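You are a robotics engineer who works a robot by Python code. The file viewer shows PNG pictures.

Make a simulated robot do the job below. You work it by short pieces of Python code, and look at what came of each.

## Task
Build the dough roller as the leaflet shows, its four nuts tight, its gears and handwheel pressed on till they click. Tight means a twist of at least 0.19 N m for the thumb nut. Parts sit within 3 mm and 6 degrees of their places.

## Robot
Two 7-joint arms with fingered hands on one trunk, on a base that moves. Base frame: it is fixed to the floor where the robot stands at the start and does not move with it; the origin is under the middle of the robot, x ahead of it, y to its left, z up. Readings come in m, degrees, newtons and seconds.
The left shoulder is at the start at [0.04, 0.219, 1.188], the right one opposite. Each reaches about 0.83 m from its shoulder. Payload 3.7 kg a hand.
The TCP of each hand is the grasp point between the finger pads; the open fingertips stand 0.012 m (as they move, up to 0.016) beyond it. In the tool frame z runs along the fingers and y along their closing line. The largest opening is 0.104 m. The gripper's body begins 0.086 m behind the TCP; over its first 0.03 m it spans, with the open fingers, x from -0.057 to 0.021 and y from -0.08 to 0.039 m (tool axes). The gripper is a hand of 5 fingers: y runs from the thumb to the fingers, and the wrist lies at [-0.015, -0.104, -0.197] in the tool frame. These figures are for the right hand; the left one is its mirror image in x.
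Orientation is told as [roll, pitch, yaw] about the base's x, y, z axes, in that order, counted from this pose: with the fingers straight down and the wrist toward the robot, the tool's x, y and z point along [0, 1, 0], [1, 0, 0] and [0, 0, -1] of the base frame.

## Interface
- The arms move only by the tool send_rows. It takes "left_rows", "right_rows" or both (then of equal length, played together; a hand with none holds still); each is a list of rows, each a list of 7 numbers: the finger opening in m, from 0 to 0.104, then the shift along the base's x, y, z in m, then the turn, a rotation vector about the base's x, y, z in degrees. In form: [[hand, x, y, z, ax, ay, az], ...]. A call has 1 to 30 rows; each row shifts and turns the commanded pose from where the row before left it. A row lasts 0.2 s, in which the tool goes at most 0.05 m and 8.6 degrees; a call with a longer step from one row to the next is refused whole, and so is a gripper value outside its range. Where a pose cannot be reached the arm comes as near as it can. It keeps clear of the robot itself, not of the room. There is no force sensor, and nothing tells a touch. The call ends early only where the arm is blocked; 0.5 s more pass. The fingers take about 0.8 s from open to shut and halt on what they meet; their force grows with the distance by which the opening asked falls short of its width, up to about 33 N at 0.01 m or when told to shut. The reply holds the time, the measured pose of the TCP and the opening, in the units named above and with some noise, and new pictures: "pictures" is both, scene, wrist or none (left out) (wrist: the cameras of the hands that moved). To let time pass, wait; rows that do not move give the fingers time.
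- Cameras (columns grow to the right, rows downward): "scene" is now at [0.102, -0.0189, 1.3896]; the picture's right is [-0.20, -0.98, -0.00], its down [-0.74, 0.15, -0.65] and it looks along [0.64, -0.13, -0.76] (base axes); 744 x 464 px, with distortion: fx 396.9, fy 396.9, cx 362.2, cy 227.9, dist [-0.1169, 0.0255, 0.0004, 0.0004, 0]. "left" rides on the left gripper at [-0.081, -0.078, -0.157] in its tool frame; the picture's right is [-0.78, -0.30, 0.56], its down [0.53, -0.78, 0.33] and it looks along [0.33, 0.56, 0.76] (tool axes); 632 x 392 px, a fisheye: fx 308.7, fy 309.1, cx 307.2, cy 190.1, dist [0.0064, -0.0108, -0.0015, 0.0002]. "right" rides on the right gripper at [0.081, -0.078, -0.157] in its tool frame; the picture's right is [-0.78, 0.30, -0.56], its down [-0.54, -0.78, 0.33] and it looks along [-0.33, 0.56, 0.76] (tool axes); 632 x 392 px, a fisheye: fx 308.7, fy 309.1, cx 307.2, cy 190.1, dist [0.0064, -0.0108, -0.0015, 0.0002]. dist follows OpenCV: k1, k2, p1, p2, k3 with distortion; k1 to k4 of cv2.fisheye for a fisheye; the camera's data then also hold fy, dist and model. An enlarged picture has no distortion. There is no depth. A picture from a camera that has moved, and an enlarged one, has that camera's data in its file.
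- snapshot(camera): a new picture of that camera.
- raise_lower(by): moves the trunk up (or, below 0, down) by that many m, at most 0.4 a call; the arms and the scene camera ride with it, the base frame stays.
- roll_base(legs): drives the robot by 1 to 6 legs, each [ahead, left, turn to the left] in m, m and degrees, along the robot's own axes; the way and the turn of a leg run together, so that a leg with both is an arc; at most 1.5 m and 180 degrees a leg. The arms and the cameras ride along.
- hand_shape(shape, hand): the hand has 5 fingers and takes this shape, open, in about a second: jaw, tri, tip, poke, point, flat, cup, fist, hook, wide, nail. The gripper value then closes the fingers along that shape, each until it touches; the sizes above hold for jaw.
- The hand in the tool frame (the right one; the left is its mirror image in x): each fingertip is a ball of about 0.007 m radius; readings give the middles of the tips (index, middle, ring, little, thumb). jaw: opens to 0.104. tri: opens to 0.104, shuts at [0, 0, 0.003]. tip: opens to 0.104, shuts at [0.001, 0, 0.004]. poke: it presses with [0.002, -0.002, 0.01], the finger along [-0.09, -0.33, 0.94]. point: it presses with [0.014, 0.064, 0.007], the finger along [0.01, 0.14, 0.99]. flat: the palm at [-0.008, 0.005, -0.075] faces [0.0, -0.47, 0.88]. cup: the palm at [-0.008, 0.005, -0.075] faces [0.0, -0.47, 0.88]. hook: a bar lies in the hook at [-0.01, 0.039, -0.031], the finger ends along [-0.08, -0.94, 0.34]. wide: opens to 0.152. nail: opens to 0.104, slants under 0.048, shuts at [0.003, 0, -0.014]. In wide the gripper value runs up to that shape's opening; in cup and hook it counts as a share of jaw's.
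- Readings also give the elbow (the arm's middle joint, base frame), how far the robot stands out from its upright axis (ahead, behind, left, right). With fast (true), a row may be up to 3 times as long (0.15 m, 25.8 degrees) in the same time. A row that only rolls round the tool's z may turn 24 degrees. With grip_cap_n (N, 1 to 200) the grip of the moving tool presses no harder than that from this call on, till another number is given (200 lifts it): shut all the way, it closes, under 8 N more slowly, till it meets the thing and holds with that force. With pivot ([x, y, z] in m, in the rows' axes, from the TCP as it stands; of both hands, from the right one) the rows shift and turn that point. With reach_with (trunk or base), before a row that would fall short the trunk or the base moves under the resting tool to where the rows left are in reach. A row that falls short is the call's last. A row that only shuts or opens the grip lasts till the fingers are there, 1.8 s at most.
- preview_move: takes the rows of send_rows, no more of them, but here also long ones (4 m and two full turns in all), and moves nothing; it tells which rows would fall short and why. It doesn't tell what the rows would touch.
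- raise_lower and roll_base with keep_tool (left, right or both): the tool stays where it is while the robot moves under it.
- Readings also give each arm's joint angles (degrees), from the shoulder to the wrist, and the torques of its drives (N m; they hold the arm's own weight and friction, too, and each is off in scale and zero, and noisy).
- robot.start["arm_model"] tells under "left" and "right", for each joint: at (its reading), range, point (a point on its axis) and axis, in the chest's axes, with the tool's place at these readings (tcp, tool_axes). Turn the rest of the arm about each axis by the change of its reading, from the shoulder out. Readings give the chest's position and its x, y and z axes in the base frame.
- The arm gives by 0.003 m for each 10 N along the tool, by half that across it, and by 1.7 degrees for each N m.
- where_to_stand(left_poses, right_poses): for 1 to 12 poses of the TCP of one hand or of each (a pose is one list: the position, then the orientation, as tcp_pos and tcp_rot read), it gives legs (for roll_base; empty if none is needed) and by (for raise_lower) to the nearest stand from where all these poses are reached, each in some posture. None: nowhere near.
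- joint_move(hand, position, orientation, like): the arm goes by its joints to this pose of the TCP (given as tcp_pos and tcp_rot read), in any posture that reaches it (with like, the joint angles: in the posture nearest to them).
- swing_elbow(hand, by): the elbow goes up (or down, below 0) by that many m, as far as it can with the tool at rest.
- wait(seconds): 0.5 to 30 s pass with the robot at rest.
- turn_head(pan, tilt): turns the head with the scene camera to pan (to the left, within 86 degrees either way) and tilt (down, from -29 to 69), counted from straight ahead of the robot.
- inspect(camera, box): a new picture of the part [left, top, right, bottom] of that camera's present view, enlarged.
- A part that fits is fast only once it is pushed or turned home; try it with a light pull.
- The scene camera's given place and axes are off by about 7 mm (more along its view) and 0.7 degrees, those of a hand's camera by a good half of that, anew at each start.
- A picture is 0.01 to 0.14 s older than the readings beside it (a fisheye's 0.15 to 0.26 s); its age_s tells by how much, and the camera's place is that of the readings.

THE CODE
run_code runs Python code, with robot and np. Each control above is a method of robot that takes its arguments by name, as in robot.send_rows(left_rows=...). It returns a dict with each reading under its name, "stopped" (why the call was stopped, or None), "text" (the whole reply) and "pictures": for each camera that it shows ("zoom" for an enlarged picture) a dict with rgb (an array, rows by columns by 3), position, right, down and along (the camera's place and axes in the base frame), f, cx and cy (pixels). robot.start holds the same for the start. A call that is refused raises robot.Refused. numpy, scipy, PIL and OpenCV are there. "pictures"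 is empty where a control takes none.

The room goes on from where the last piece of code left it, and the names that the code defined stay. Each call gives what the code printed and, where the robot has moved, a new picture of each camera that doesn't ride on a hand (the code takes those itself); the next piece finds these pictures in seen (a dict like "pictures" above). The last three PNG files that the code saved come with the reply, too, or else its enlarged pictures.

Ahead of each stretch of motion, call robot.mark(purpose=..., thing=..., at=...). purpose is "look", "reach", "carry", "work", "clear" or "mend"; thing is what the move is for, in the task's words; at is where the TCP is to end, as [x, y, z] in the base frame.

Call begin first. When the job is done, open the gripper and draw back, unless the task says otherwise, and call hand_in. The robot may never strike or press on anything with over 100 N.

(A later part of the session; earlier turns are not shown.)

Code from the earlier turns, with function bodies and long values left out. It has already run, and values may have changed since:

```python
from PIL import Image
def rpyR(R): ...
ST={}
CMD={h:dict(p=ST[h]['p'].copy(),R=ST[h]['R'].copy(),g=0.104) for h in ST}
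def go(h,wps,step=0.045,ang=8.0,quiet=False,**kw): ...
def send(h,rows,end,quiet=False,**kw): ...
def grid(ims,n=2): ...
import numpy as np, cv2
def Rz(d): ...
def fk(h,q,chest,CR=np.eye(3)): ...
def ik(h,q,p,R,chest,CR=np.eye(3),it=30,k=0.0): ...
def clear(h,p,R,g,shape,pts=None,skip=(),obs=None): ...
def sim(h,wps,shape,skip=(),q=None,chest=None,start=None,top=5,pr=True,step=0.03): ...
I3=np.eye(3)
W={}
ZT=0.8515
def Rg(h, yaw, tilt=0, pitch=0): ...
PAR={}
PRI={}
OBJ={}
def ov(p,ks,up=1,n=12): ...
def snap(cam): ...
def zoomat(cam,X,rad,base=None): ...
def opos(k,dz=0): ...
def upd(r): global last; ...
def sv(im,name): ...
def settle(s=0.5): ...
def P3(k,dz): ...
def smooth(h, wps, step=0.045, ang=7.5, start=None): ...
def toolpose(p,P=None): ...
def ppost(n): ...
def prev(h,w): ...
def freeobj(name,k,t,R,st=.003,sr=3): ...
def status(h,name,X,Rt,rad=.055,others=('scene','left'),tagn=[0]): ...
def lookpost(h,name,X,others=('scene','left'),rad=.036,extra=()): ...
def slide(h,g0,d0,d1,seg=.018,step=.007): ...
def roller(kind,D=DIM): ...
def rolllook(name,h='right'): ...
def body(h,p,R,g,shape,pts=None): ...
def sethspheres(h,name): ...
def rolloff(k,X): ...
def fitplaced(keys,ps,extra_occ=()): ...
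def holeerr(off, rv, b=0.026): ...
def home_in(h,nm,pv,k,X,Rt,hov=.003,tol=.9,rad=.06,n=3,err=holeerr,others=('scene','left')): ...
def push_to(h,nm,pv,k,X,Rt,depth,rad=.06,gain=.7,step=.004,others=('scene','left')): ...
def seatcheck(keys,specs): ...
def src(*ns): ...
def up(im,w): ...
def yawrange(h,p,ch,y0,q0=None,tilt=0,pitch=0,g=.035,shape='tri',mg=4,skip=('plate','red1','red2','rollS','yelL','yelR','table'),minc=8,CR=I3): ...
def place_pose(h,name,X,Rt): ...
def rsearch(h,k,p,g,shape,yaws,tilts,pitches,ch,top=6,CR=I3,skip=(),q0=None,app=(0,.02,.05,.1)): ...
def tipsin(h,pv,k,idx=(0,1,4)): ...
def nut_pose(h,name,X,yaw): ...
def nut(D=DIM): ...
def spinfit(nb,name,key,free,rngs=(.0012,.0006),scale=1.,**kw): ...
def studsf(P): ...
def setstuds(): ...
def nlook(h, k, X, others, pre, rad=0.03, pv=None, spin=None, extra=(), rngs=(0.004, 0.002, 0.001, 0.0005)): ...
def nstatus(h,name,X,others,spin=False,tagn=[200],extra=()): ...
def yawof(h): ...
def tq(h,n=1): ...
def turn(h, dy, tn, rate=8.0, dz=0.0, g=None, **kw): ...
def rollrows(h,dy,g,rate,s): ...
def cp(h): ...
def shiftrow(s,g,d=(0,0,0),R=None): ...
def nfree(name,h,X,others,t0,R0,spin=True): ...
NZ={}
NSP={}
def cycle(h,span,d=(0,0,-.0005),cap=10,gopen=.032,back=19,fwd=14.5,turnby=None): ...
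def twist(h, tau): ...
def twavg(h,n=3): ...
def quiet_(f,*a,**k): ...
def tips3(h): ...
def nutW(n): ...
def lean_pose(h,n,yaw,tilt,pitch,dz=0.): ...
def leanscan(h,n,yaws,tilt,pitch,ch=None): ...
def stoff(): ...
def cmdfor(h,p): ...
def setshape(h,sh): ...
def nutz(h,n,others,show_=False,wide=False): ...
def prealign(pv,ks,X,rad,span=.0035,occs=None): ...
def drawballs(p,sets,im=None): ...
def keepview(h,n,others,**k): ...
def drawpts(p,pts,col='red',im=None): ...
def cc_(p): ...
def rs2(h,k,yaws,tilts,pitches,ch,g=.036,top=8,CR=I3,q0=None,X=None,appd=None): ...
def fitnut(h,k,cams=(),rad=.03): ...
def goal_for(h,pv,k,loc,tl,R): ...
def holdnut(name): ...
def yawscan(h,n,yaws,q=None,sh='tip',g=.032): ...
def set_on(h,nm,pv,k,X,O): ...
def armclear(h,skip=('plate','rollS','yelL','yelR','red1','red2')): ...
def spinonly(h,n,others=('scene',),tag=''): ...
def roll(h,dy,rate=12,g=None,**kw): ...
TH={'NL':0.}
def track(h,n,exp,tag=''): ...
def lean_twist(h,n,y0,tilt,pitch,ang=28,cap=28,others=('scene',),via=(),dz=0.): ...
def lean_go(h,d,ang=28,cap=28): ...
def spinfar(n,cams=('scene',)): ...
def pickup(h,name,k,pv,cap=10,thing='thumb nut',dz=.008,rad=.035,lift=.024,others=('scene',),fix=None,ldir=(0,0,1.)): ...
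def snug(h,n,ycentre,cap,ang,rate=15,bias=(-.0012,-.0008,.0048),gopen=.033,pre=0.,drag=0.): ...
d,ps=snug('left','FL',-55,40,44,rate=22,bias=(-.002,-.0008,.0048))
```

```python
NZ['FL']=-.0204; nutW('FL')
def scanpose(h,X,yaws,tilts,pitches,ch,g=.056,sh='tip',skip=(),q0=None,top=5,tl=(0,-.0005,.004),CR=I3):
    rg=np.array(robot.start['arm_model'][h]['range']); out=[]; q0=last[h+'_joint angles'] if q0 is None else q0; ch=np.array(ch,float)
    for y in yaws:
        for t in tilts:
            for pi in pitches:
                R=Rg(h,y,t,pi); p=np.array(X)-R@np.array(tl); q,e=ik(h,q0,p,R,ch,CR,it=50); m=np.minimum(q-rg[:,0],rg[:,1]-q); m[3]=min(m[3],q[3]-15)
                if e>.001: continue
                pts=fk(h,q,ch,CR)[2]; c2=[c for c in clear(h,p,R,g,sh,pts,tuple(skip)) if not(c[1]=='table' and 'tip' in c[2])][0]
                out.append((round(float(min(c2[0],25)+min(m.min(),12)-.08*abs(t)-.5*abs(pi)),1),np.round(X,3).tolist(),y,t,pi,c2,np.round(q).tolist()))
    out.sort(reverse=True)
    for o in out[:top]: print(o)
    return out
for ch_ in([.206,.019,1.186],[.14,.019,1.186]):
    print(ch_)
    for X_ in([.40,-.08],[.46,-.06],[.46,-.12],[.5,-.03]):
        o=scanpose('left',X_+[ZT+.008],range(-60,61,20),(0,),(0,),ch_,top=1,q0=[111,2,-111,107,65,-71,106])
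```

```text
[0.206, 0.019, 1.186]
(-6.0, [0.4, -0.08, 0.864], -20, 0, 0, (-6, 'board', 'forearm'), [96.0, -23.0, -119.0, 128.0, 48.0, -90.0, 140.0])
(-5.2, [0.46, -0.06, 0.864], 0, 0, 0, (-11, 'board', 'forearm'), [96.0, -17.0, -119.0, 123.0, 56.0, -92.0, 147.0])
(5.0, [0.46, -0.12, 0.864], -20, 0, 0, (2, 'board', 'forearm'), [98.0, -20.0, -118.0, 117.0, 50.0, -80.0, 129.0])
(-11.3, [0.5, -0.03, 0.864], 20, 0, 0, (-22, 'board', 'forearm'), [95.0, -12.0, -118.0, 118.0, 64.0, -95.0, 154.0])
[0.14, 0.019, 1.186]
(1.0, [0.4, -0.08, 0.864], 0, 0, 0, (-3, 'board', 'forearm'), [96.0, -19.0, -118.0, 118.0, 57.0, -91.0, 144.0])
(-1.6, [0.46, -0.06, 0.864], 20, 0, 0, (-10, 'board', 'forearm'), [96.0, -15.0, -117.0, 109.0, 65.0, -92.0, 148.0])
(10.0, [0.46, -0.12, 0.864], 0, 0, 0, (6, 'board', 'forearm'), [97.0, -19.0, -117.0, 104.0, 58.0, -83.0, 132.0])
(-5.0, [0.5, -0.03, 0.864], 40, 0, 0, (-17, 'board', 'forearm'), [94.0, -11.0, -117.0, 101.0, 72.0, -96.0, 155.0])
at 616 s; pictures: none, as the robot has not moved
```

```python
import inspect as _ins
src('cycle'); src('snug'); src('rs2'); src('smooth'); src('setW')
p=snap('scene'); sv(Image.fromarray(p['rgb']).resize((1488,928)),'a.png')
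print({h:(ST[h]['p'].round(4),np.round(rpyR(ST[h]['R']),1),ST[h]['g']) for h in ST}); print([k for k in last.keys()]); print(last['left_joint angles'],last['right_joint angles'])
```

```text
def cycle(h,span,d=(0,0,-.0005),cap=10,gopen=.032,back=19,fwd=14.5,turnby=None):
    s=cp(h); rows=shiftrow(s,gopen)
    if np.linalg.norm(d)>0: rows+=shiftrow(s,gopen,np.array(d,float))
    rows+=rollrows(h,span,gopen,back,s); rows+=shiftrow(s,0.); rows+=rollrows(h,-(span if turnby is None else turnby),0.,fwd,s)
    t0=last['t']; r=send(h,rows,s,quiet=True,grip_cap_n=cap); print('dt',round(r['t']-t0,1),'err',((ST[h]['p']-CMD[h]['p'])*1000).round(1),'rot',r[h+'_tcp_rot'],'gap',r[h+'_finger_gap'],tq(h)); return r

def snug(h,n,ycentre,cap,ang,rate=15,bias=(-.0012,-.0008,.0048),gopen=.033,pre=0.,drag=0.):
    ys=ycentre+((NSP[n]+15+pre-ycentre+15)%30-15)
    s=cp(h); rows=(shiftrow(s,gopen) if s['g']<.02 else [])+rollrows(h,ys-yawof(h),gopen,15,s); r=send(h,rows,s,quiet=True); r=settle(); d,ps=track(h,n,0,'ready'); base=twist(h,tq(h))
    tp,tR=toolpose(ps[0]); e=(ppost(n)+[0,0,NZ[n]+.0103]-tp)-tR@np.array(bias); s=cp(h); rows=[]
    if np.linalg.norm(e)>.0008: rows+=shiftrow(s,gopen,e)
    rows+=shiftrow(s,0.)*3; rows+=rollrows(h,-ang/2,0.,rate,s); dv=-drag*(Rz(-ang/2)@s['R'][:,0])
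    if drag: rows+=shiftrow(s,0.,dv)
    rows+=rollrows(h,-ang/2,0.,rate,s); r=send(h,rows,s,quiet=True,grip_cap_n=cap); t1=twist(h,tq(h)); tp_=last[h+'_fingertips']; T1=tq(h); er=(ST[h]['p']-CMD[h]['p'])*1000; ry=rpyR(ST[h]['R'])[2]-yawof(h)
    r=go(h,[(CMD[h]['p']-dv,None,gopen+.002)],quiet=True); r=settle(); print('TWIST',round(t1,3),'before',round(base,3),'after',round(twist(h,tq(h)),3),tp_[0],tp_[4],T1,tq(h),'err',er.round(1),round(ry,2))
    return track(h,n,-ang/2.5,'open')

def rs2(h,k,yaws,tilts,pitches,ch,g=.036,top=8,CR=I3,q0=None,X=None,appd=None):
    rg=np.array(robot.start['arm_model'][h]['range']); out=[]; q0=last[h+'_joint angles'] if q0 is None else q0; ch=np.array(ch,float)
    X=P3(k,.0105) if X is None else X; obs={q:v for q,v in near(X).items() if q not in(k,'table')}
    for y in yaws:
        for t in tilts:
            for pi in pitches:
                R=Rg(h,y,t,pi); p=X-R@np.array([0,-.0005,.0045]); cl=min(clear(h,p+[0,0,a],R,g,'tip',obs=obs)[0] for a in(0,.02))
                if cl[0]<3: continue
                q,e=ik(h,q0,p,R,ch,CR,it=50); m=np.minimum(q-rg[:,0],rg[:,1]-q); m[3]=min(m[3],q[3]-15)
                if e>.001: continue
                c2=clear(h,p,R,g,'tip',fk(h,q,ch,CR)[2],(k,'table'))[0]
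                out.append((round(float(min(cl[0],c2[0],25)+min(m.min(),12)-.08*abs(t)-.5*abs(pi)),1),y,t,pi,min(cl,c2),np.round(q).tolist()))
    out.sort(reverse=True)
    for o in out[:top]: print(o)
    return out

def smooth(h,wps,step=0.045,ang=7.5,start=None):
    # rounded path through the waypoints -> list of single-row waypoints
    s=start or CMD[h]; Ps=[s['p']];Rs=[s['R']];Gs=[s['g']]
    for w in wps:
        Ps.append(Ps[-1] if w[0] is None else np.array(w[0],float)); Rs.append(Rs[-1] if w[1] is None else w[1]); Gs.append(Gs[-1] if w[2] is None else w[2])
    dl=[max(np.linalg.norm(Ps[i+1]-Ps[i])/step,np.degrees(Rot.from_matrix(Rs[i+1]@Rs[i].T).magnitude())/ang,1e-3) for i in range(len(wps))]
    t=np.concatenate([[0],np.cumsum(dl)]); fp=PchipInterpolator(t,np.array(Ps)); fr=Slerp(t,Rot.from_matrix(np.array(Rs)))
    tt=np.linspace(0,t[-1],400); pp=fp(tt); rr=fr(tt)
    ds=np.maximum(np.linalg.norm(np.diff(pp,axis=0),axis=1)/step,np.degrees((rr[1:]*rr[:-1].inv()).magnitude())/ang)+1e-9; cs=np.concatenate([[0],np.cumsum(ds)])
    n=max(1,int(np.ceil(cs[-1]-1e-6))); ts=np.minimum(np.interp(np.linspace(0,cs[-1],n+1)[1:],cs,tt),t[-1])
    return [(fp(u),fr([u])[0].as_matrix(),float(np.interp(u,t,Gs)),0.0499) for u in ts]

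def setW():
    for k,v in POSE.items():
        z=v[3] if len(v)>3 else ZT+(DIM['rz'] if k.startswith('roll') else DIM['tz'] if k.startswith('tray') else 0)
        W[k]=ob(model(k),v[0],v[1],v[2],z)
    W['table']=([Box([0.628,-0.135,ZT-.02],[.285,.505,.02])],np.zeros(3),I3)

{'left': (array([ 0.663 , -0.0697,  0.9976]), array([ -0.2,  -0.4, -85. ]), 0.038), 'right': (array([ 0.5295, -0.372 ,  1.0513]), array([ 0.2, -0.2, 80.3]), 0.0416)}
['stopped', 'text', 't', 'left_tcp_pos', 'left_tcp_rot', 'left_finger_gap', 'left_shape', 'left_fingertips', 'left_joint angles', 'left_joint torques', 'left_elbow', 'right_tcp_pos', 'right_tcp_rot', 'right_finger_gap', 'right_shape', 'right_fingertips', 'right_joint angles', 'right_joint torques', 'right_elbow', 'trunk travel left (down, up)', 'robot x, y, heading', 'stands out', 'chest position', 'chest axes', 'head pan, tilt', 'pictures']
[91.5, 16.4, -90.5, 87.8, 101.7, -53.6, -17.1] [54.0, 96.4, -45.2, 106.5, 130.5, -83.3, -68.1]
at 616 s; pictures: a.png
```

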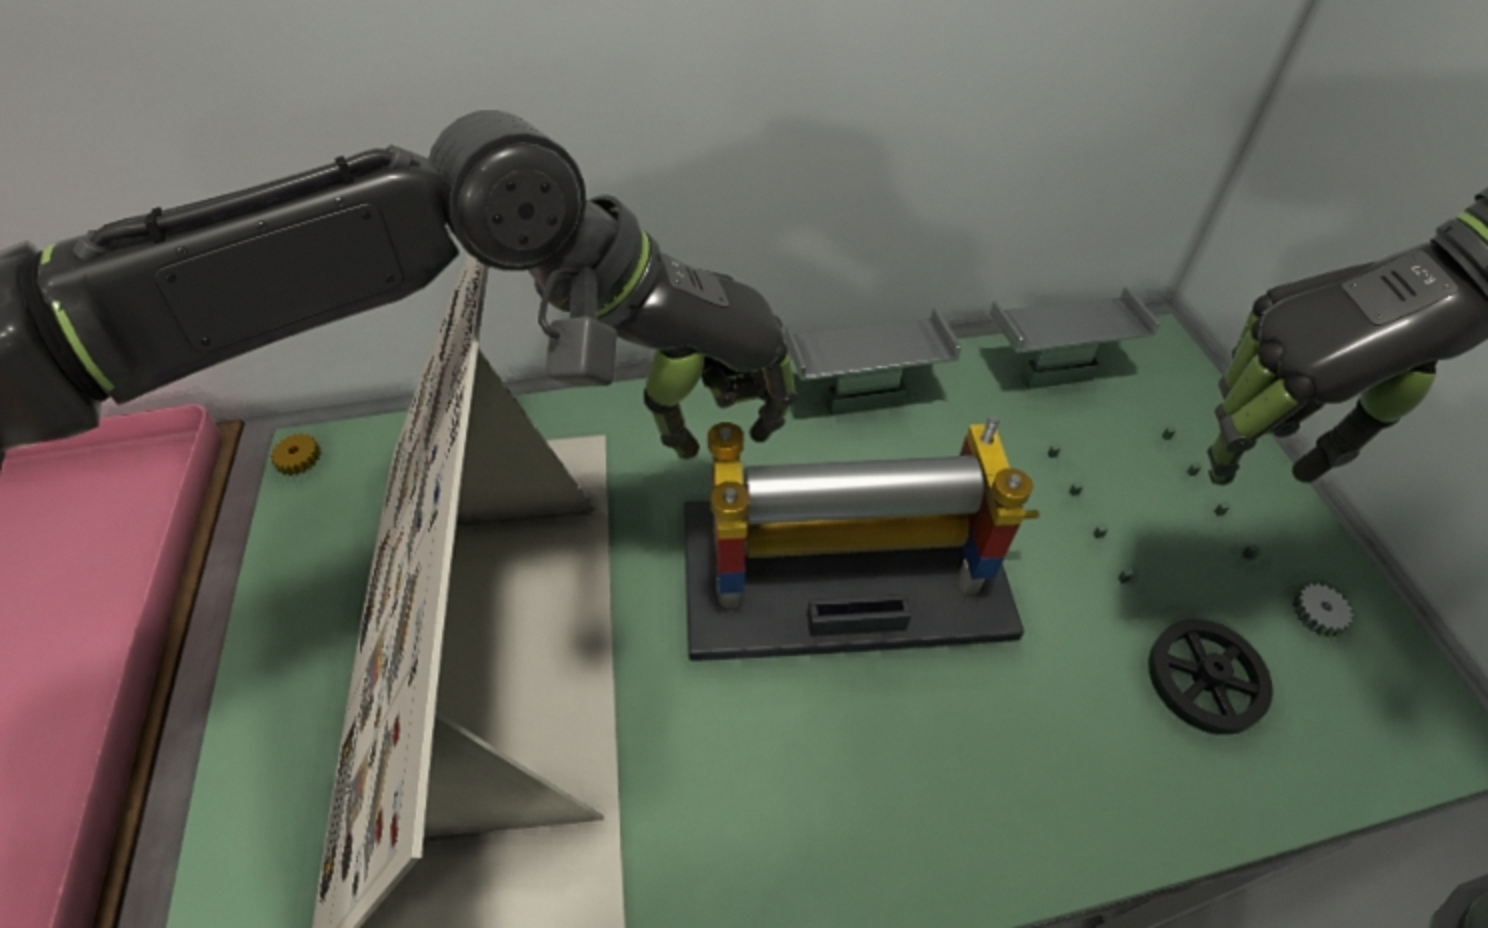

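```python
print(last['chest position'],last['stands out'],last['trunk travel left (down, up)'])
ch=np.array(last['chest position'])
o=rs2('right','nutB',range(75,126,10),(20,25,30,35,40),(5,10,15),ch,top=8)
print('---')
o=rs2('right','nutB',range(75,126,10),(15,20,25,30,35),(5,10,15),ch+[.04,0,0],top=5)
print(OBJ['nutB'][1],[PAR[m] for m in OBJ['nutB'][1] if m in PAR])
```

```text
[0.2081, 0.0177, 1.1872] [0.523, 0.327, 0.347, 0.597] [-0.425, 0.046]
(10.9, 95, 20, 15, (8, 'board', 'palm'), [65.0, -3.0, -54.0, 30.0, 96.0, -54.0, -92.0])
(9.6, 105, 30, 10, (5, 'board', 'palm'), [64.0, -1.0, -56.0, 36.0, 95.0, -53.0, -101.0])
(8.9, 115, 35, 10, (5, 'board', 'palm'), [65.0, -3.0, -53.0, 27.0, 101.0, -59.0, -119.0])
(5.1, 105, 30, 15, (3, 'rollS', 'forearm'), [63.0, -1.0, -53.0, 34.0, 100.0, -54.0, -106.0])
(5.0, 105, 25, 10, (4, 'board', 'palm'), [68.0, -6.0, -54.0, 23.0, 97.0, -59.0, -105.0])
(3.5, 95, 25, 15, (1, 'rollS', 'forearm'), [62.0, 1.0, -56.0, 41.0, 93.0, -48.0, -88.0])
(3.2, 105, 25, 15, (10, 'board', 'palm'), [68.0, -7.0, -51.0, 18.0, 102.0, -60.0, -111.0])
(2.9, 85, 20, 15, (0, 'nut@FL', 'forearm'), [61.0, 3.0, -59.0, 46.0, 86.0, -44.0, -70.0])
---
(15.5, 115, 25, 15, (13, 'rollS', 'forearm'), [65.0, -1.0, -55.0, 32.0, 104.0, -66.0, -109.0])
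(14.3, 105, 15, 15, (11, 'board', 'palm'), [67.0, -4.0, -55.0, 28.0, 101.0, -66.0, -97.0])
(12.0, 115, 25, 10, (7, 'board', 'palm'), [65.0, -0.0, -57.0, 36.0, 99.0, -65.0, -104.0])
(10.9, 125, 30, 10, (8, 'board', 'palm'), [67.0, -4.0, -55.0, 25.0, 103.0, -71.0, -122.0])
(10.8, 105, 15, 10, (5, 'board', 'palm'), [67.0, -4.0, -57.0, 31.0, 96.0, -65.0, -92.0])
['nutB.x', 'nutB.y', 'nutB.a', 'ZT', 'd.nb', 'd.nR', 'd.nh', 'd.nhr'] [0.8468772371969746, 0.10596641629340446, 0.0, 0.8562121657698576, 0.00502235336714938, 0.012772811736914948, 0.015644018455902273, 0.004408158452522849]
at 616 s; pictures: none, as the robot has not moved
```

```python
import time
t0=time.time()
for d,hd in(((0,0,0),0),((.04,0,0),0),((.04,0,.03),0),((.03,.04,0),0),((.0,0,.0),10),((.02,0,.02),10),((.06,0,.03),0)):
    print(d,hd); o=rs2('right','nutB',range(90,131,10),(15,22,30),(8,12),ch+d,top=3,CR=Rz(hd))
print(time.time()-t0)
```

```text
(0, 0, 0) 0
(9.6, 110, 30, 8, (4, 'board', 'palm'), [67.0, -4.0, -55.0, 28.0, 97.0, -58.0, -109.0])
(9.2, 110, 30, 12, (9, 'board', 'palm'), [67.0, -5.0, -52.0, 24.0, 101.0, -59.0, -114.0])
(8.4, 100, 22, 12, (6, 'board', 'palm'), [67.0, -5.0, -54.0, 25.0, 96.0, -57.0, -98.0])
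(0.04, 0, 0) 0
(13.6, 120, 30, 12, (10, 'board', 'palm'), [64.0, 0.0, -55.0, 35.0, 103.0, -65.0, -114.0])
(12.2, 110, 22, 12, (8, 'board', 'palm'), [64.0, 0.0, -57.0, 37.0, 98.0, -63.0, -99.0])
(9.8, 100, 15, 12, (5, 'board', 'palm'), [64.0, 0.0, -58.0, 39.0, 95.0, -61.0, -85.0])
(0.04, 0, 0.03) 0
(13.5, 120, 30, 12, (10, 'board', 'palm'), [63.0, -3.0, -55.0, 27.0, 104.0, -65.0, -121.0])
(12.2, 110, 22, 12, (8, 'board', 'palm'), [63.0, -3.0, -56.0, 30.0, 100.0, -62.0, -105.0])
(10.2, 100, 22, 12, (6, 'board', 'palm'), [59.0, 4.0, -59.0, 47.0, 93.0, -51.0, -87.0])
(0.03, 0.04, 0) 0
(13.6, 120, 30, 12, (10, 'board', 'palm'), [64.0, 4.0, -54.0, 34.0, 104.0, -69.0, -117.0])
(12.2, 110, 22, 12, (8, 'board', 'palm'), [64.0, 4.0, -55.0, 37.0, 100.0, -66.0, -102.0])
(9.8, 100, 15, 12, (5, 'board', 'palm'), [65.0, 4.0, -56.0, 39.0, 97.0, -63.0, -88.0])
(0.0, 0, 0.0) 10
(13.6, 120, 30, 12, (10, 'board', 'palm'), [64.0, 10.0, -52.0, 35.0, 104.0, -66.0, -115.0])
(12.2, 110, 22, 12, (8, 'board', 'palm'), [64.0, 10.0, -53.0, 37.0, 100.0, -63.0, -100.0])
(9.8, 100, 15, 12, (5, 'board', 'palm'), [64.0, 10.0, -54.0, 39.0, 96.0, -61.0, -86.0])
(0.02, 0, 0.02) 10
(11.8, 110, 15, 12, (7, 'backwall', 'flange'), [65.0, 7.0, -54.0, 31.0, 101.0, -68.0, -99.0])
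(11.8, 110, 15, 8, (5, 'board', 'palm'), [65.0, 7.0, -56.0, 34.0, 97.0, -67.0, -95.0])
(11.2, 120, 22, 8, (5, 'board', 'palm'), [65.0, 7.0, -55.0, 32.0, 100.0, -70.0, -109.0])
(0.06, 0, 0.03) 0
(12.6, 120, 30, 12, (9, 'nut@NR', 'upper'), [59.0, 3.0, -57.0, 42.0, 102.0, -62.0, -113.0])
(12.2, 110, 22, 12, (8, 'board', 'palm'), [60.0, 3.0, -59.0, 44.0, 98.0, -59.0, -97.0])
(11.8, 110, 15, 12, (7, 'backwall', 'flange'), [65.0, -4.0, -58.0, 28.0, 100.0, -67.0, -101.0])
4.432485103607178
at 616 s; pictures: none, as the robot has not moved
```

```python
for d in((0,0,0),(.04,0,0),(.04,0,-.05)):
    print(d); o=rs2('left','nutB',range(-120,61,15),(-45,-30,-15,0,15,30,45,60),(-10,0,10,15),ch+d,top=3)
print(W['board'][0],W['board'][1]); print(W['gusset'][0])
```

```text
(0, 0, 0)
(15.0, -75, 0, 0, (3, 'backwall', 'little'), [77.0, 12.0, -84.0, 30.0, 115.0, -63.0, -67.0])
(-29.4, 15, 30, 0, (-39, 'board', 'forearm'), [83.0, -9.0, -116.0, 36.0, 59.0, -78.0, 62.0])
(-29.4, 0, 30, 0, (-39, 'board', 'forearm'), [86.0, 0.0, -115.0, 55.0, 53.0, -72.0, 61.0])
(0.04, 0, 0)
(19.0, -90, 0, 0, (7, 'backwall', 'flange'), [76.0, 16.0, -84.0, 40.0, 116.0, -69.0, -76.0])
(15.0, -75, 0, 0, (3, 'backwall', 'little'), [77.0, 23.0, -87.0, 55.0, 111.0, -56.0, -55.0])
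(14.0, -90, 0, 10, (7, 'backwall', 'flange'), [73.0, 18.0, -78.0, 37.0, 122.0, -70.0, -84.0])
(0.04, 0, -0.05)
(19.0, -90, 0, 0, (7, 'backwall', 'flange'), [81.0, 19.0, -84.0, 45.0, 116.0, -71.0, -71.0])
(15.0, -75, 0, 0, (3, 'backwall', 'little'), [81.0, 25.0, -87.0, 59.0, 111.0, -59.0, -50.0])
(14.0, -90, 0, 10, (7, 'backwall', 'flange'), [77.0, 21.0, -78.0, 44.0, 122.0, -71.0, -78.0])
[{'k': 'box', 'c': array([ 0.0045, -0.002 , -0.154 ]), 'h': array([0.2125, 0.003 , 0.154 ]), 'solid': True, 'edges': True, 'only': None}] [0.5945 0.0693 1.1266]
[{'k': 'box', 'c': array([ 0.085, -0.089,  0.011]), 'h': array([0.003, 0.089, 0.011]), 'solid': True, 'edges': True, 'only': None}, {'k': 'box', 'c': array([ 0.085 , -0.0926,  0.0325]), 'h': array([0.003 , 0.0802, 0.011 ]), 'solid': True, 'edges': True, 'only': None}, {'k': 'box', 'c': array([ 0.085 , -0.0962,  0.054 ]), 'h': array([0.003 , 0.0715, 0.011 ]), 'solid': True, 'edges': True, 'only': None}, {'k': 'box', 'c': array([ 0.085 , -0.0998,  0.0755]), 'h': array([0.003 , 0.0627, 0.011 ]), 'solid': True, 'edges': True, 'only': None}, {'k': 'box', 'c': array([ 0.085 , -0.1034,  0.097 ]), 'h': array([0.003, 0.054, 0.011]), 'solid': True, 'edges': True, 'only': None}, {'k': 'box', 'c': array([ 0.085 , -0.107 ,  0.1185]), 'h': array([0.003 , 0.0452, 0.011 ]), 'solid': True, 'edges': True, 'only': None}, {'k': 'box', 'c': array([ 0.085 , -0.1106,  0.14  ]), 'h': array([0.003 , 0.0364, 0.011 ]), 'solid': True, 'edges': True, 'only': None}, {'k': 'box', 'c': array([ 0.085 , -0.1142,  0.1615]), 'h': array([0.003 , 0.0277, 0.011 ]), 'solid': True, 'edges': True, 'only': None}, {'k': 'box', 'c': array([ 0.085 , -0.1178,  0.183 ]), 'h': array([0.003 , 0.0189, 0.011 ]), 'solid': True, 'edges': True, 'only': None}, {'k': 'box', 'c': array([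 0.085 , -0.1214,  0.2045]), 'h': array([0.003 , 0.0101, 0.011 ]), 'solid': True, 'edges': True, 'only': None}, {'k': 'box', 'c': array([ 0.335, -0.089,  0.011]), 'h': array([0.003, 0.089, 0.011]), 'solid': True, 'edges': True, 'only': None}, {'k': 'box', 'c': array([ 0.335 , -0.0926,  0.0325]), 'h': array([0.003 , 0.0802, 0.011 ]), 'solid': True, 'edges': True, 'only': None}, {'k': 'box', 'c': array([ 0.335 , -0.0962,  0.054 ]), 'h': array([0.003 , 0.0715, 0.011 ]), 'solid': True, 'edges': True, 'only': None}, {'k': 'box', 'c': array([ 0.335 , -0.0998,  0.0755]), 'h': array([0.003 , 0.0627, 0.011 ]), 'solid': True, 'edges': True, 'only': None}, {'k': 'box', 'c': array([ 0.335 , -0.1034,  0.097 ]), 'h': array([0.003, 0.054, 0.011]), 'solid': True, 'edges': True, 'only': None}, {'k': 'box', 'c': array([ 0.335 , -0.107 ,  0.1185]), 'h': array([0.003 , 0.0452, 0.011 ]), 'solid': True, 'edges': True, 'only': None}, {'k': 'box', 'c': array([ 0.335 , -0.1106,  0.14  ]), 'h': array([0.003 , 0.0364, 0.011 ]), 'solid': True, 'edges': True, 'only': None}, {'k': 'box', 'c': array([ 0.335 , -0.1142,  0.1615]), 'h': array([0.003 , 0.0277, 0.011 ]), 'solid': True, 'edges': True, 'only': None}, {'k': 'box', 'c': array([ 0.335 , -0.1178,  0.183 ]), 'h': array([0.003 , 0.0189, 0.011 ]), 'solid': True, 'edges': True, 'only': None}, {'k': 'box', 'c': array([ 0.335 , -0.1214,  0.2045]), 'h': array([0.003 , 0.0101, 0.011 ]), 'solid': True, 'edges': True, 'only': None}, {'k': 'box', 'c': array([ 0.21 , -0.094,  0.002]), 'h': array([0.21 , 0.095, 0.002]), 'solid': True, 'edges': True, 'only': None}]
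at 616 s; pictures: none, as the robot has not moved
```

```python
for d in((0,0,0),(0,0,-.04),(.02,0,0),(.04,0,0)):
    print(d); o=rs2('left','nutB',range(-100,-64,5),(-5,0,4,8),(-5,0,5),ch+d,top=4)
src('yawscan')
for p_,R_ in ((P3('nutB',.015),Rg('left',-85,3,0)),):
    print(clear('left',p_,R_,.036,'tip')[:8])
print(W['backwall'])
```

```text
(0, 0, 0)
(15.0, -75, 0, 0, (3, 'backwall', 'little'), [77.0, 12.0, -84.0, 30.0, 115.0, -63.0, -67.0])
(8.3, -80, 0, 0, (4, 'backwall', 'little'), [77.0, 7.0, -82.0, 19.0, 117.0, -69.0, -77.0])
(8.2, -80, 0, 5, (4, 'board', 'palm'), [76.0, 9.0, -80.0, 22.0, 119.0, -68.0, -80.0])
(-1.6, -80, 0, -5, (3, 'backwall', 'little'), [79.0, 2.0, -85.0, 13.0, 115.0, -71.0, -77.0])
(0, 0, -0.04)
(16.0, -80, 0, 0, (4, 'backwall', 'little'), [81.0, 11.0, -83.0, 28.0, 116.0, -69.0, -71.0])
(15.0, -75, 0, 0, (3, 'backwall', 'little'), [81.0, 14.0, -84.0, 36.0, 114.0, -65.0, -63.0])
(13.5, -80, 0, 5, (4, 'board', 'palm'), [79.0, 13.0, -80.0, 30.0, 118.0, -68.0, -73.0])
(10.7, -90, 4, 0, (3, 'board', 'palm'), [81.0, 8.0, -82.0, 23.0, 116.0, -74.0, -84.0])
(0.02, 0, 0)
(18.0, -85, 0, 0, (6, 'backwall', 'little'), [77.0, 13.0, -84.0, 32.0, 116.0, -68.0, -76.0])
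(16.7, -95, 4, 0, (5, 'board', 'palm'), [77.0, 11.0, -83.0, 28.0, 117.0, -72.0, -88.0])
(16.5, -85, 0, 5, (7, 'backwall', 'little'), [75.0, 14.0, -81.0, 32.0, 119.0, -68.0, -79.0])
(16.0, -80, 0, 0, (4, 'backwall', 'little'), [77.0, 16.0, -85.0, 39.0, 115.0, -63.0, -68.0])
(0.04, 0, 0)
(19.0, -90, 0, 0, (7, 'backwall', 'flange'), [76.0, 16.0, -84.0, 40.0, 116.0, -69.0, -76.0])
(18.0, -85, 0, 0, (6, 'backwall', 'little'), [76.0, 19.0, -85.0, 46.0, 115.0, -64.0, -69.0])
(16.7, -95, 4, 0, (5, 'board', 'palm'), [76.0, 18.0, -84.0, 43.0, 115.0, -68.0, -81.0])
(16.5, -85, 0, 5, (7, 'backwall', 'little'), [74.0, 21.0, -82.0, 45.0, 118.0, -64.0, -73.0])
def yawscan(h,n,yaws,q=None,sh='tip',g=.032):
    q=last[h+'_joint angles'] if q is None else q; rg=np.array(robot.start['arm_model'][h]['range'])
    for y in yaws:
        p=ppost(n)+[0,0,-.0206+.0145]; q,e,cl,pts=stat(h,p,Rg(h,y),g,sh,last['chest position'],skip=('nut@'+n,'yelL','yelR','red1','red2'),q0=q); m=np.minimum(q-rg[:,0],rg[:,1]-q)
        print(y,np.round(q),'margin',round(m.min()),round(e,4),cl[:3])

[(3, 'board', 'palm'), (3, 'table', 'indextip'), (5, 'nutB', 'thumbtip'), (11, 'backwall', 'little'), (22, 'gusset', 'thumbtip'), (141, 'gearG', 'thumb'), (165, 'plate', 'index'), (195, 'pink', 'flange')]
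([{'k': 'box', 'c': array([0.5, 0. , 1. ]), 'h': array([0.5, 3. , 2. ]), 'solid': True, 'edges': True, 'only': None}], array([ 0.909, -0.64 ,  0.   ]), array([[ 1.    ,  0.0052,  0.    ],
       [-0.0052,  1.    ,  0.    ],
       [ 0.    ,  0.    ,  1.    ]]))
at 616 s; pictures: none, as the robot has not moved
```

```python
X=ppost('FR')
for d in((0,0,0),(0,0,.04),(.04,0,0),(.04,0,.04)):
    print(d); o=scanpose('left',X+[0,0,-.006],range(-120,41,20),(0,),(0,),ch+d,g=.033,skip=('plate','yelR','red2','nutB'),top=6)
```

```text
(0, 0, 0)
(16.6, [0.639, -0.254, 0.995], -80, 0, 0, (10, 'rollS', 'thumbtip'), [93.0, -16.0, -93.0, 60.0, 97.0, -52.0, -5.0])
(13.5, [0.639, -0.254, 0.995], -60, 0, 0, (7, 'rollS', 'thumbtip'), [98.0, -17.0, -99.0, 68.0, 84.0, -50.0, 30.0])
(9.1, [0.639, -0.254, 0.995], -40, 0, 0, (6, 'rollS', 'thumbtip'), [101.0, -20.0, -101.0, 69.0, 74.0, -58.0, 59.0])
(0.9, [0.639, -0.254, 0.995], -100, 0, 0, (-1, 'board', 'upper'), [89.0, -21.0, -86.0, 45.0, 109.0, -62.0, -39.0])
(0, 0, 0.04)
(16.5, [0.639, -0.254, 0.995], -80, 0, 0, (10, 'rollS', 'thumbtip'), [89.0, -17.0, -95.0, 60.0, 95.0, -48.0, -5.0])
(15.8, [0.639, -0.254, 0.995], -100, 0, 0, (14, 'board', 'upper'), [85.0, -21.0, -88.0, 45.0, 107.0, -59.0, -40.0])
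(13.1, [0.639, -0.254, 0.995], -60, 0, 0, (7, 'rollS', 'thumbtip'), [94.0, -17.0, -101.0, 67.0, 80.0, -47.0, 32.0])
(8.7, [0.639, -0.254, 0.995], -40, 0, 0, (6, 'rollS', 'thumbtip'), [96.0, -20.0, -103.0, 69.0, 68.0, -56.0, 61.0])
(0.04, 0, 0)
(18.5, [0.639, -0.254, 0.995], -80, 0, 0, (10, 'rollS', 'thumbtip'), [95.0, -15.0, -95.0, 71.0, 93.0, -49.0, 6.0])
(14.2, [0.639, -0.254, 0.995], -60, 0, 0, (7, 'rollS', 'thumbtip'), [100.0, -16.0, -99.0, 77.0, 79.0, -50.0, 41.0])
(13.8, [0.639, -0.254, 0.995], -100, 0, 0, (8, 'board', 'forearm'), [90.0, -17.0, -88.0, 60.0, 106.0, -58.0, -28.0])
(9.3, [0.639, -0.254, 0.995], -40, 0, 0, (6, 'rollS', 'thumbtip'), [102.0, -20.0, -100.0, 77.0, 70.0, -61.0, 67.0])
(0.04, 0, 0.04)
(20.7, [0.639, -0.254, 0.995], -100, 0, 0, (15, 'rollS', 'thumbtip'), [86.0, -17.0, -91.0, 59.0, 103.0, -55.0, -29.0])
(18.2, [0.639, -0.254, 0.995], -80, 0, 0, (10, 'rollS', 'thumbtip'), [91.0, -15.0, -98.0, 70.0, 90.0, -46.0, 7.0])
(13.7, [0.639, -0.254, 0.995], -60, 0, 0, (7, 'rollS', 'thumbtip'), [96.0, -16.0, -102.0, 76.0, 74.0, -48.0, 43.0])
(8.9, [0.639, -0.254, 0.995], -40, 0, 0, (6, 'rollS', 'thumbtip'), [96.0, -20.0, -102.0, 77.0, 64.0, -60.0, 69.0])
at 616 s; pictures: none, as the robot has not moved
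```

```python
pl=CMD['left']['p']; Rl=CMD['left']['R']
lw=smooth('left',[(pl+[0,0,.045],Rl,.036),(np.array([.645,-.07,1.13]),Rg('left',-75),.04),(np.array([.60,-.02,1.2]),Rg('left',-60),.045),(np.array([.54,.15,1.21]),Rg('left',-40),.05)])
q,end,o,e=sim('left',lw,'tip',skip=('nut@FL','yelL')); print(len(lw),prev('left',lw))
RB=Rg('right',108,28,12); XB=P3('nutB',.0105); pB=XB-RB@np.array([0,-.0005,.004]); up=np.array([0,-.49,.87])
for a in (0,.02,.04,.06,.09,.12,.16): print(a,clear('right',pB+up*a,RB,.038,'tip',skip=('nutB',))[:4])
rw=smooth('right',[(np.array([.62,-.30,1.09]),Rg('right',88,5,2),.04),(np.array([.78,-.12,1.07]),Rg('right',102,20,9),.04),(pB+up*.12,RB,.04),(pB+up*.04,RB,.038)])
q,end,o,e=sim('right',rw,'tip',skip=('nutB',),top=8); print(len(rw),prev('right',rw))
q,end,o,e=sim('right',rw+[(pB,RB,.038)],'tip',skip=('nutB',),top=8); print(prev('right',rw+[(pB,RB,.038)]))
```

```text
left n 20 ikerr 0.000 q [129.  57. -83. 126. 110. -77.  36.] elbow [0.39 0.49 1.31] [(16, 'plate', 'thumbtip', 0), (32, 'rollS', 'indextip', 0), (35, 'board', 'flange', 0), (38, 'nut@NL', 'thumbtip', 0), (39, 'red1', 'thumbtip', 0)]
10 every row is in reach
0 [(-3, 'table', 'thumbtip'), (18, 'board', 'palm'), (18, 'gusset', 'indextip'), (30, 'red1', 'camera')]
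0.02 [(15, 'table', 'thumbtip'), (18, 'board', 'palm'), (28, 'red1', 'camera'), (28, 'yelL', 'camera')]
0.04 [(18, 'board', 'palm'), (28, 'yelL', 'camera'), (30, 'nut@FL', 'camera'), (32, 'red1', 'camera')]
0.06 [(18, 'board', 'palm'), (31, 'nut@FL', 'camera'), (35, 'yelL', 'camera'), (38, 'plate', 'camera')]
0.09 [(18, 'board', 'palm'), (39, 'backwall', 'little'), (44, 'nut@FL', 'camera'), (49, 'plate', 'camera')]
0.12 [(18, 'board', 'palm'), (39, 'backwall', 'little'), (59, 'gusset', 'palm'), (65, 'nut@FL', 'camera')]
0.16 [(18, 'board', 'palm'), (39, 'backwall', 'little'), (71, 'gusset', 'index'), (99, 'nut@FL', 'camera')]
right n 30 ikerr 0.000 q [  67.    1.  -51.   36.   96.  -62. -102.] elbow [ 0.54 -0.19  1.07] [(15, 'board', 'palm', 27), (26, 'nut@NR', 'upper', 28), (27, 'plate', 'upper', 27), (28, 'yelL', 'camera', 29), (30, 'nut@FL', 'camera', 29), (30, 'rollS', 'forearm', 29), (32, 'red1', 'camera', 29), (32, 'table', 'thumbtip', 29)]
15 right hand would fall short: row 15 (row 15: the arm would meet the other arm; short by 0.011 m and 0.0 degrees; the last pose is in reach with the trunk moved by -0.05 m; with reach_with the robot looks for a place from which the rows are in reach)
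right n 32 ikerr 0.000 q [  67.   -6.  -50.   23.   97.  -60. -111.] elbow [ 0.54 -0.15  1.08] [(-3, 'table', 'thumbtip', 31), (13, 'nut@FL', 'forearm', 31), (15, 'board', 'palm', 27), (15, 'plate', 'forearm', 31), (18, 'gusset', 'indextip', 31), (21, 'rollS', 'forearm', 31), (23, 'yelL', 'forearm', 31), (26, 'nut@NR', 'upper', 28)]
right hand would fall short: row 15, 16 (row 15: the arm would meet the other arm; short by 0.011 m and 0.0 degrees; the last pose is in reach with the trunk moved by -0.1 m; with reach_with the robot looks for a place from which the rows are in reach)
at 616 s; pictures: scene
```

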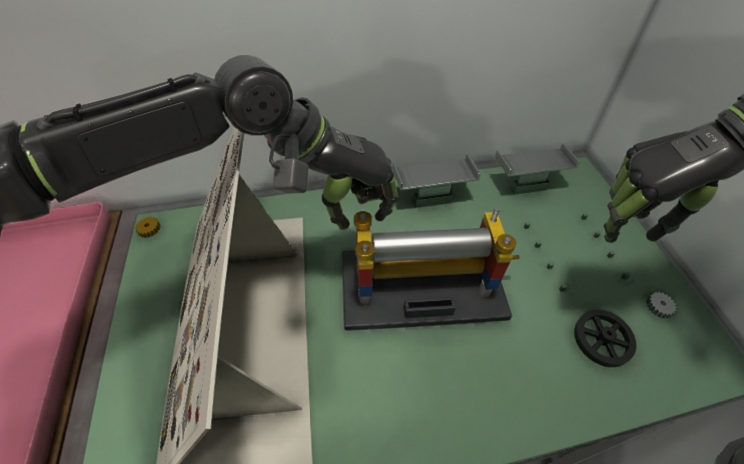

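```python
robot.mark(purpose='clear',thing='thumb nut',at=[.54,.15,1.21])
r=go('left',lw); 
ch=np.array(last['chest position']); rg=np.array(robot.start['arm_model']['right']['range']); out=[]
for y in (100,105,110,115):
    for t in (20,24,28,32):
        for pi in (4,6,8,10,12):
            R=Rg('right',y,t,pi); p=XB-R@np.array([0,-.0005,.004]); q,e=ik('right',np.array([67,-4,-52,28,97,-60,-108.]),p,R,ch,I3,it=50)
            if e>.001: continue
            c=clear('right',p,R,.038,'tip',fk('right',q,ch,I3)[2],('nutB','table'))
            out.append((c[0][0],y,t,pi,round(q[3]),c[:3]))
for o in sorted(out,key=lambda o:-o[0]+.7*o[3])[:10]: print(o)
print(rg)
```

```text
left [0.5395 0.1523 1.2132] [  0.1   0.  -40.1] gap 0.0492 err [-0.5  2.3  3.2]
right [ 0.529  -0.3719  1.0514] [ 0.1 -0.2 80.3] gap 0.0416 err [-1.  -1.9  1.4]
(17, 110, 28, 12, 8, [(17, 'gusset', 'indextip'), (18, 'board', 'palm'), (20, 'nut@FL', 'forearm')])
(15, 110, 28, 10, 15, [(15, 'board', 'palm'), (17, 'gusset', 'indextip'), (19, 'nut@FL', 'forearm')])
(16, 105, 24, 12, 12, [(16, 'board', 'palm'), (19, 'gusset', 'indextip'), (21, 'nut@FL', 'forearm')])
(14, 115, 32, 10, 8, [(14, 'board', 'palm'), (15, 'gusset', 'indextip'), (19, 'nut@FL', 'forearm')])
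(15, 100, 20, 12, 11, [(15, 'board', 'palm'), (21, 'gusset', 'indextip'), (23, 'plate', 'forearm')])
(12, 110, 28, 8, 19, [(12, 'board', 'palm'), (16, 'gusset', 'index'), (19, 'nut@FL', 'forearm')])
(13, 100, 20, 10, 14, [(13, 'board', 'palm'), (20, 'gusset', 'indextip'), (24, 'plate', 'forearm')])
(13, 105, 24, 10, 16, [(13, 'board', 'palm'), (18, 'gusset', 'indextip'), (21, 'nut@FL', 'forearm')])
(11, 105, 28, 8, 32, [(11, 'board', 'palm'), (11, 'nut@FL', 'forearm'), (13, 'plate', 'forearm')])
(11, 115, 32, 8, 17, [(11, 'board', 'palm'), (14, 'gusset', 'index'), (17, 'nut@FL', 'forearm')])
[[ -66.  170.]
 [ -23.  147.]
 [-147.  147.]
 [   2.  144.]
 [-164.  164.]
 [-115.  115.]
 [-172.  172.]]
at 619 s; pictures: scene
```

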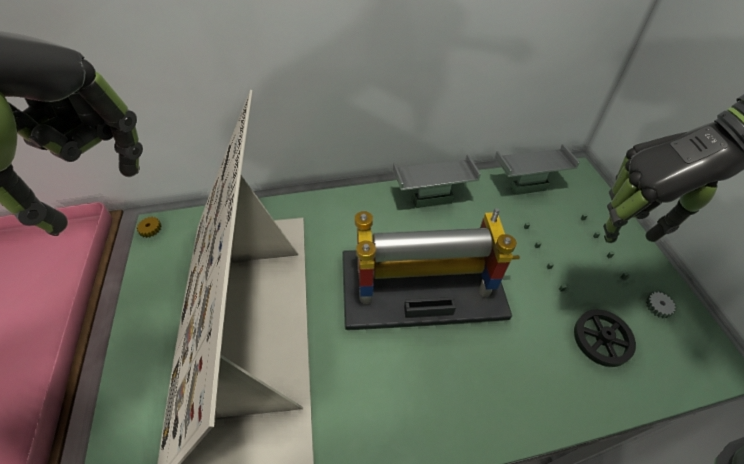

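```python
RB=Rg('right',108,28,9); pB=XB-RB@np.array([0,-.0005,.004])
rw=smooth('right',[(np.array([.62,-.30,1.09]),Rg('right',88,5,2),.04),(np.array([.78,-.12,1.07]),Rg('right',102,20,8),.04),(pB+up*.13,RB,.04),(pB+up*.07,RB,.038)])
q,end,o,e=sim('right',rw+[(pB,RB,.038)],'tip',skip=('nutB',),top=8); t=prev('right',rw+[(pB,RB,.038)]); print(len(rw),t,last['chest position'])
if t.startswith('every'):
    robot.mark(purpose='reach',thing='thumb nut',at=pB.round(4).tolist())
    r=go('right',rw); r=settle(); print(last['right_joint angles'],last['right_elbow'],last['chest position']); print(armclear('right',skip=('nutB',)))
    pv=snap('right'); sv(ov(pv,['nutB'],up=2),'a.png')
```

```text
right n 31 ikerr 0.000 q [  67.   -6.  -52.   24.   95.  -59. -108.] elbow [ 0.54 -0.15  1.08] [(-1, 'table', 'thumbtip', 30), (12, 'board', 'palm', 25), (14, 'nut@FL', 'forearm', 30), (16, 'plate', 'forearm', 30), (17, 'gusset', 'index', 30), (24, 'rollS', 'forearm', 30), (26, 'yelL', 'forearm', 30), (29, 'nut@NR', 'upper', 27)]
14 every row is in reach [0.2069, 0.0187, 1.1872]
left [0.5398 0.1531 1.2112] [  0.1  -0.1 -40.1] gap 0.0492 err [-0.2  3.1  1.2]
right [0.8424 0.0699 0.9347] [-28.   -8.9 108.4] gap 0.0359 err [-2.7 -1.1  3.5]
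[67.9, 5.4, -53.0, 44.5, 93.4, -63.9, -94.7] [0.5423, -0.2134, 1.0807] [0.2086, 0.0218, 1.1894]
[(13, 'board', 'palm'), (29, 'plate', 'upper')]
at 623 s; pictures: scene, a.png
```

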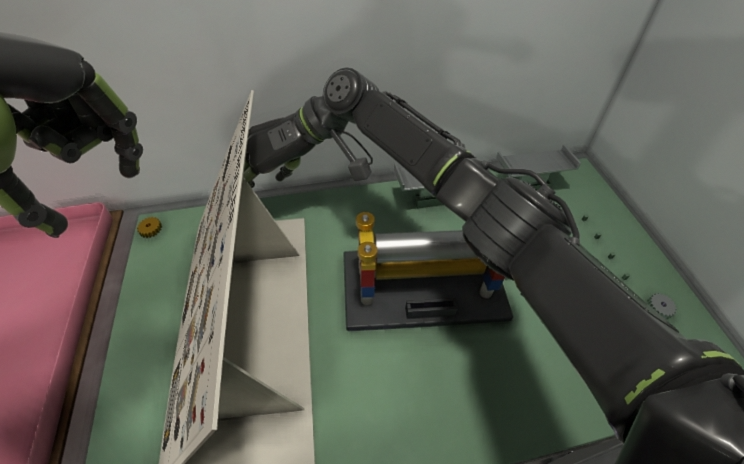

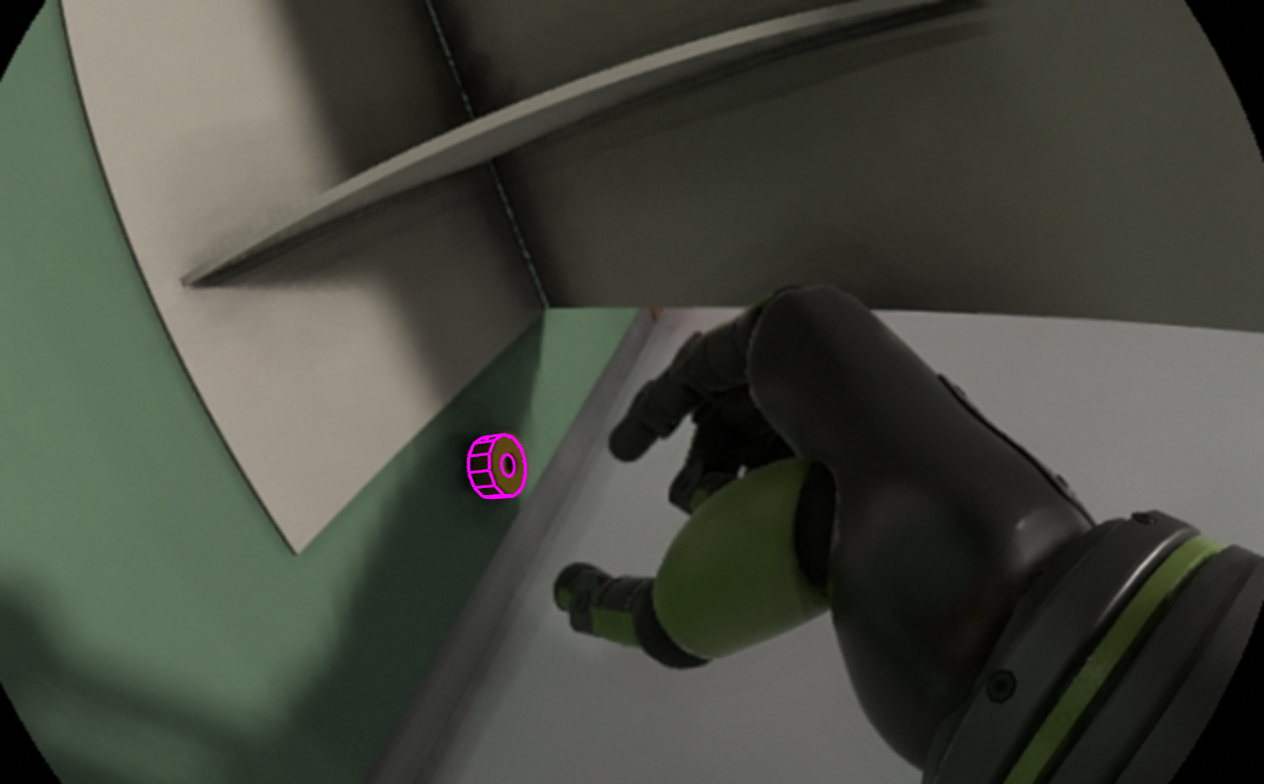

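```python
for m in('nutB.x','nutB.y'): PRI[m]=(PAR[m],.003)
pv=fitnut('right','nutB'); print(PAR['nutB.a'], np.degrees(PAR['nutB.a']), PRI.get('nutB.a'))
p=zoomat('right',opos('nutB',.008),.03,pv); sv(grid([Image.fromarray(np.clip((p['rgb']/255.)**.6*255,0,255).astype('uint8')),ov(p,['nutB'],n=4)],2),'a.png')
```

```text
[('nutB', 'right', 126, 0.12)]
[0.8482, 0.1079, 2.4609] in tool [17.2 23.8 71.7]
2.4609330521401716 141.00107755188 (np.float64(0.0), 15.0)
at 623 s; pictures: a.png
```

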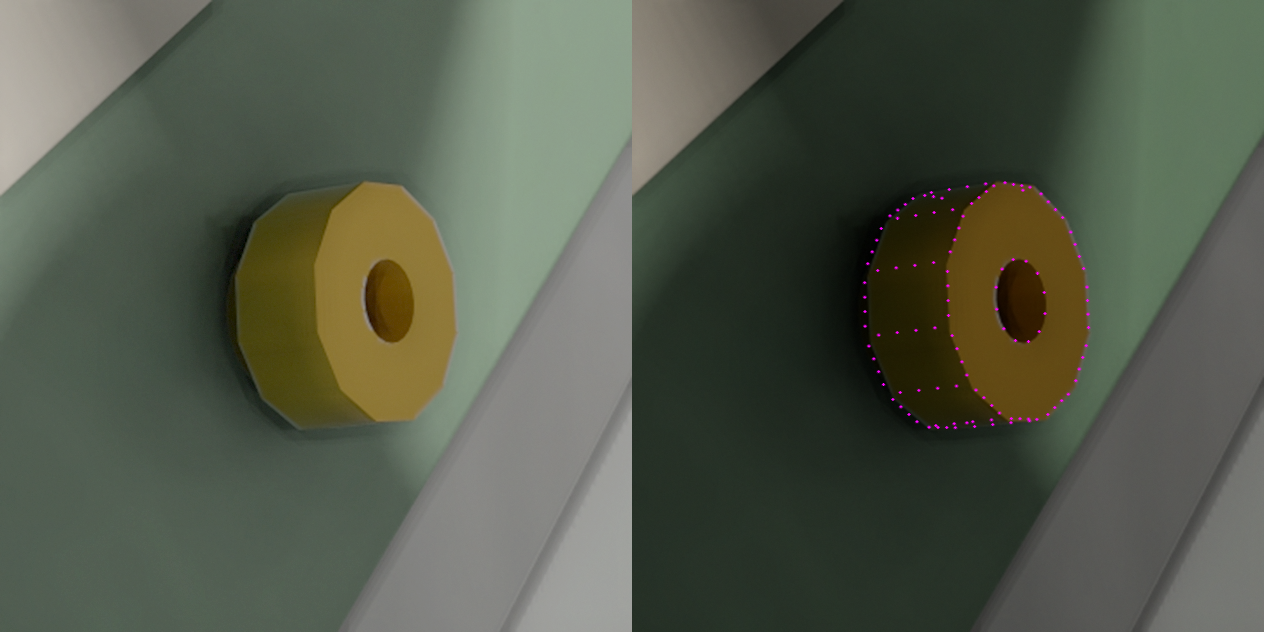

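```python
RB=Rg('right',107.5,28,9)
gr=goal_for('right',pv,'nutB',(0,0,.0103),(0,-.0005,.004),RB); print(gr,pB)
c=gr-(ST['right']['p']-CMD['right']['p'])
w=[(c+up*.018,RB,.038,.02)]
q,end,o,e=sim('right',w+[(c,RB,.038)],'tip',skip=('nutB',),top=6); t=prev('right',w+[(c,RB,.038)]); print(t)
if t.startswith('every'):
    r=go('right',w); r=settle(); print(last['right_joint angles'],last['right_elbow'],last['chest position']); print(armclear('right',skip=('nutB',)))
    for m in('nutB.x','nutB.y'): PRI[m]=(PAR[m],.002)
    pv=fitnut('right','nutB'); sv(grid([ov(pv,['nutB'],up=1),Image.fromarray(zoomat('scene',np.array([.66,-.07,1.02]),.12)['rgb'])],2),'a.png')
```

```text
[0.8473 0.1079 0.8711] [0.8451 0.1053 0.8703]
right n 3 ikerr 0.000 q [  68.   -8.  -51.   20.   96.  -59. -111.] elbow [ 0.54 -0.14  1.09] [(-4, 'table', 'thumbtip', 2), (13, 'board', 'palm', 0), (14, 'nut@FL', 'forearm', 2), (14, 'plate', 'forearm', 2), (18, 'gusset', 'index', 2), (28, 'yelL', 'forearm', 2)]
every row is in reach
left [0.5397 0.1531 1.2112] [  0.1  -0.1 -40.1] gap 0.0492 err [-0.3  3.1  1.2]
right [0.8476 0.0991 0.8873] [-27.9  -8.9 107.7] gap 0.0359 err [-2.4 -1.   4. ]
[68.1, -2.1, -56.1, 30.3, 97.7, -59.1, -103.8] [0.541, -0.1684, 1.0814] [0.2084, 0.0231, 1.1879]
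[(11, 'board', 'palm'), (16, 'table', 'thumbtip')]
[('nutB', 'right', 122, 0.13)]
[0.8485, 0.1089, 14.9459] in tool [ 5.6  6.  20.9]
at 625 s; pictures: scene, a.png
```

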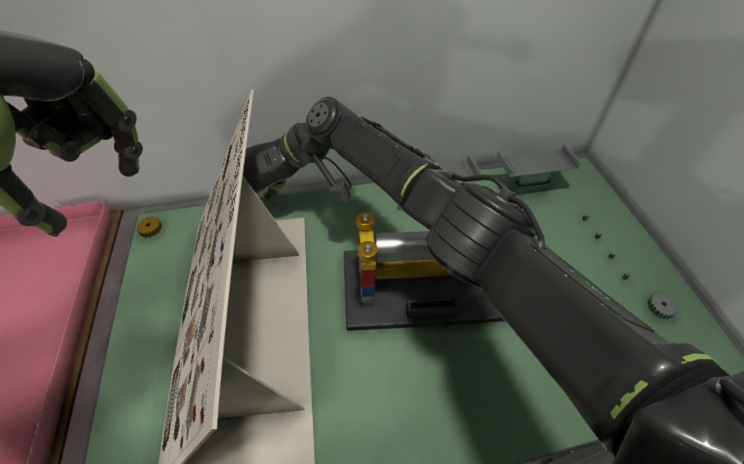

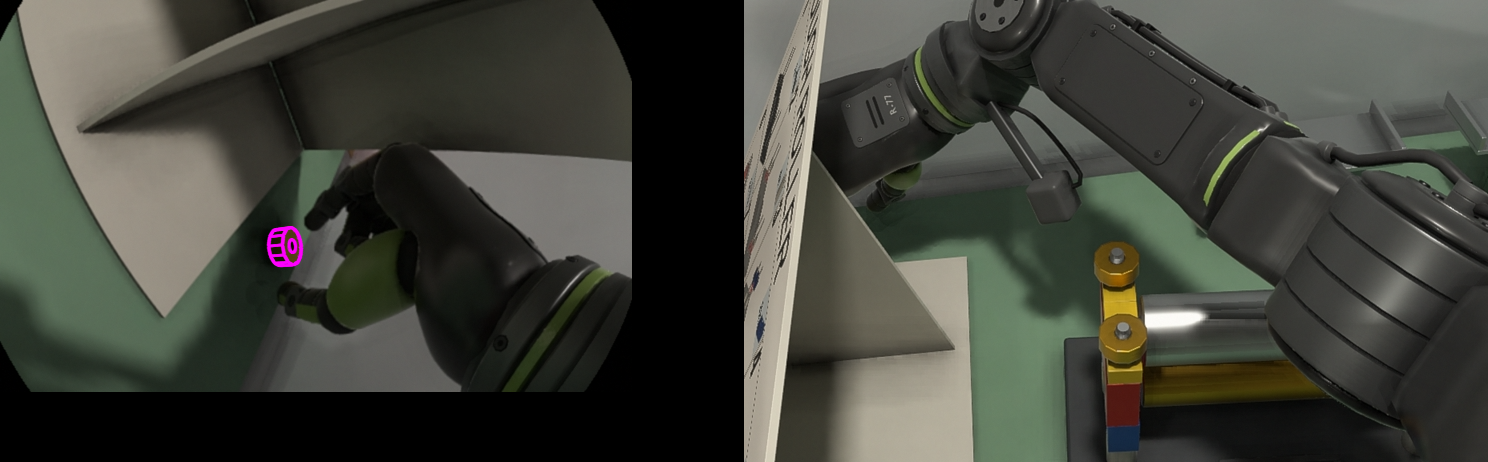

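```python
p=zoomat('right',opos('nutB',.008),.022,pv); 
def gam(p,g=.6):
    q=dict(p); q['rgb']=np.clip((p['rgb']/255.)**g*255,0,255).astype('uint8'); return q
a1=ov(gam(p),['nutB'],n=3); a0=PAR['nutB.a']; PAR['nutB.a']=2.46; a2=ov(gam(p),['nutB'],n=3); PAR['nutB.a']=a0
sv(grid([Image.fromarray(gam(p)['rgb']),a1,a2],3),'a.png'); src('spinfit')
```

```text
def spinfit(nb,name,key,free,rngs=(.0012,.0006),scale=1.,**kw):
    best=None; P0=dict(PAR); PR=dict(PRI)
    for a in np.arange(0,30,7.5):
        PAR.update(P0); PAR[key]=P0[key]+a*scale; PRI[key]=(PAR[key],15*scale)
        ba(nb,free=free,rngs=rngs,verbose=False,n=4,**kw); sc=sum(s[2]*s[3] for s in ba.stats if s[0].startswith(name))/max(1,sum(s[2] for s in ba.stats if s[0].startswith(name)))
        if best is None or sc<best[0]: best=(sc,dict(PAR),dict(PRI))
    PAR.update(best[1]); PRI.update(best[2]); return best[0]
at 625 s; pictures: a.png
```

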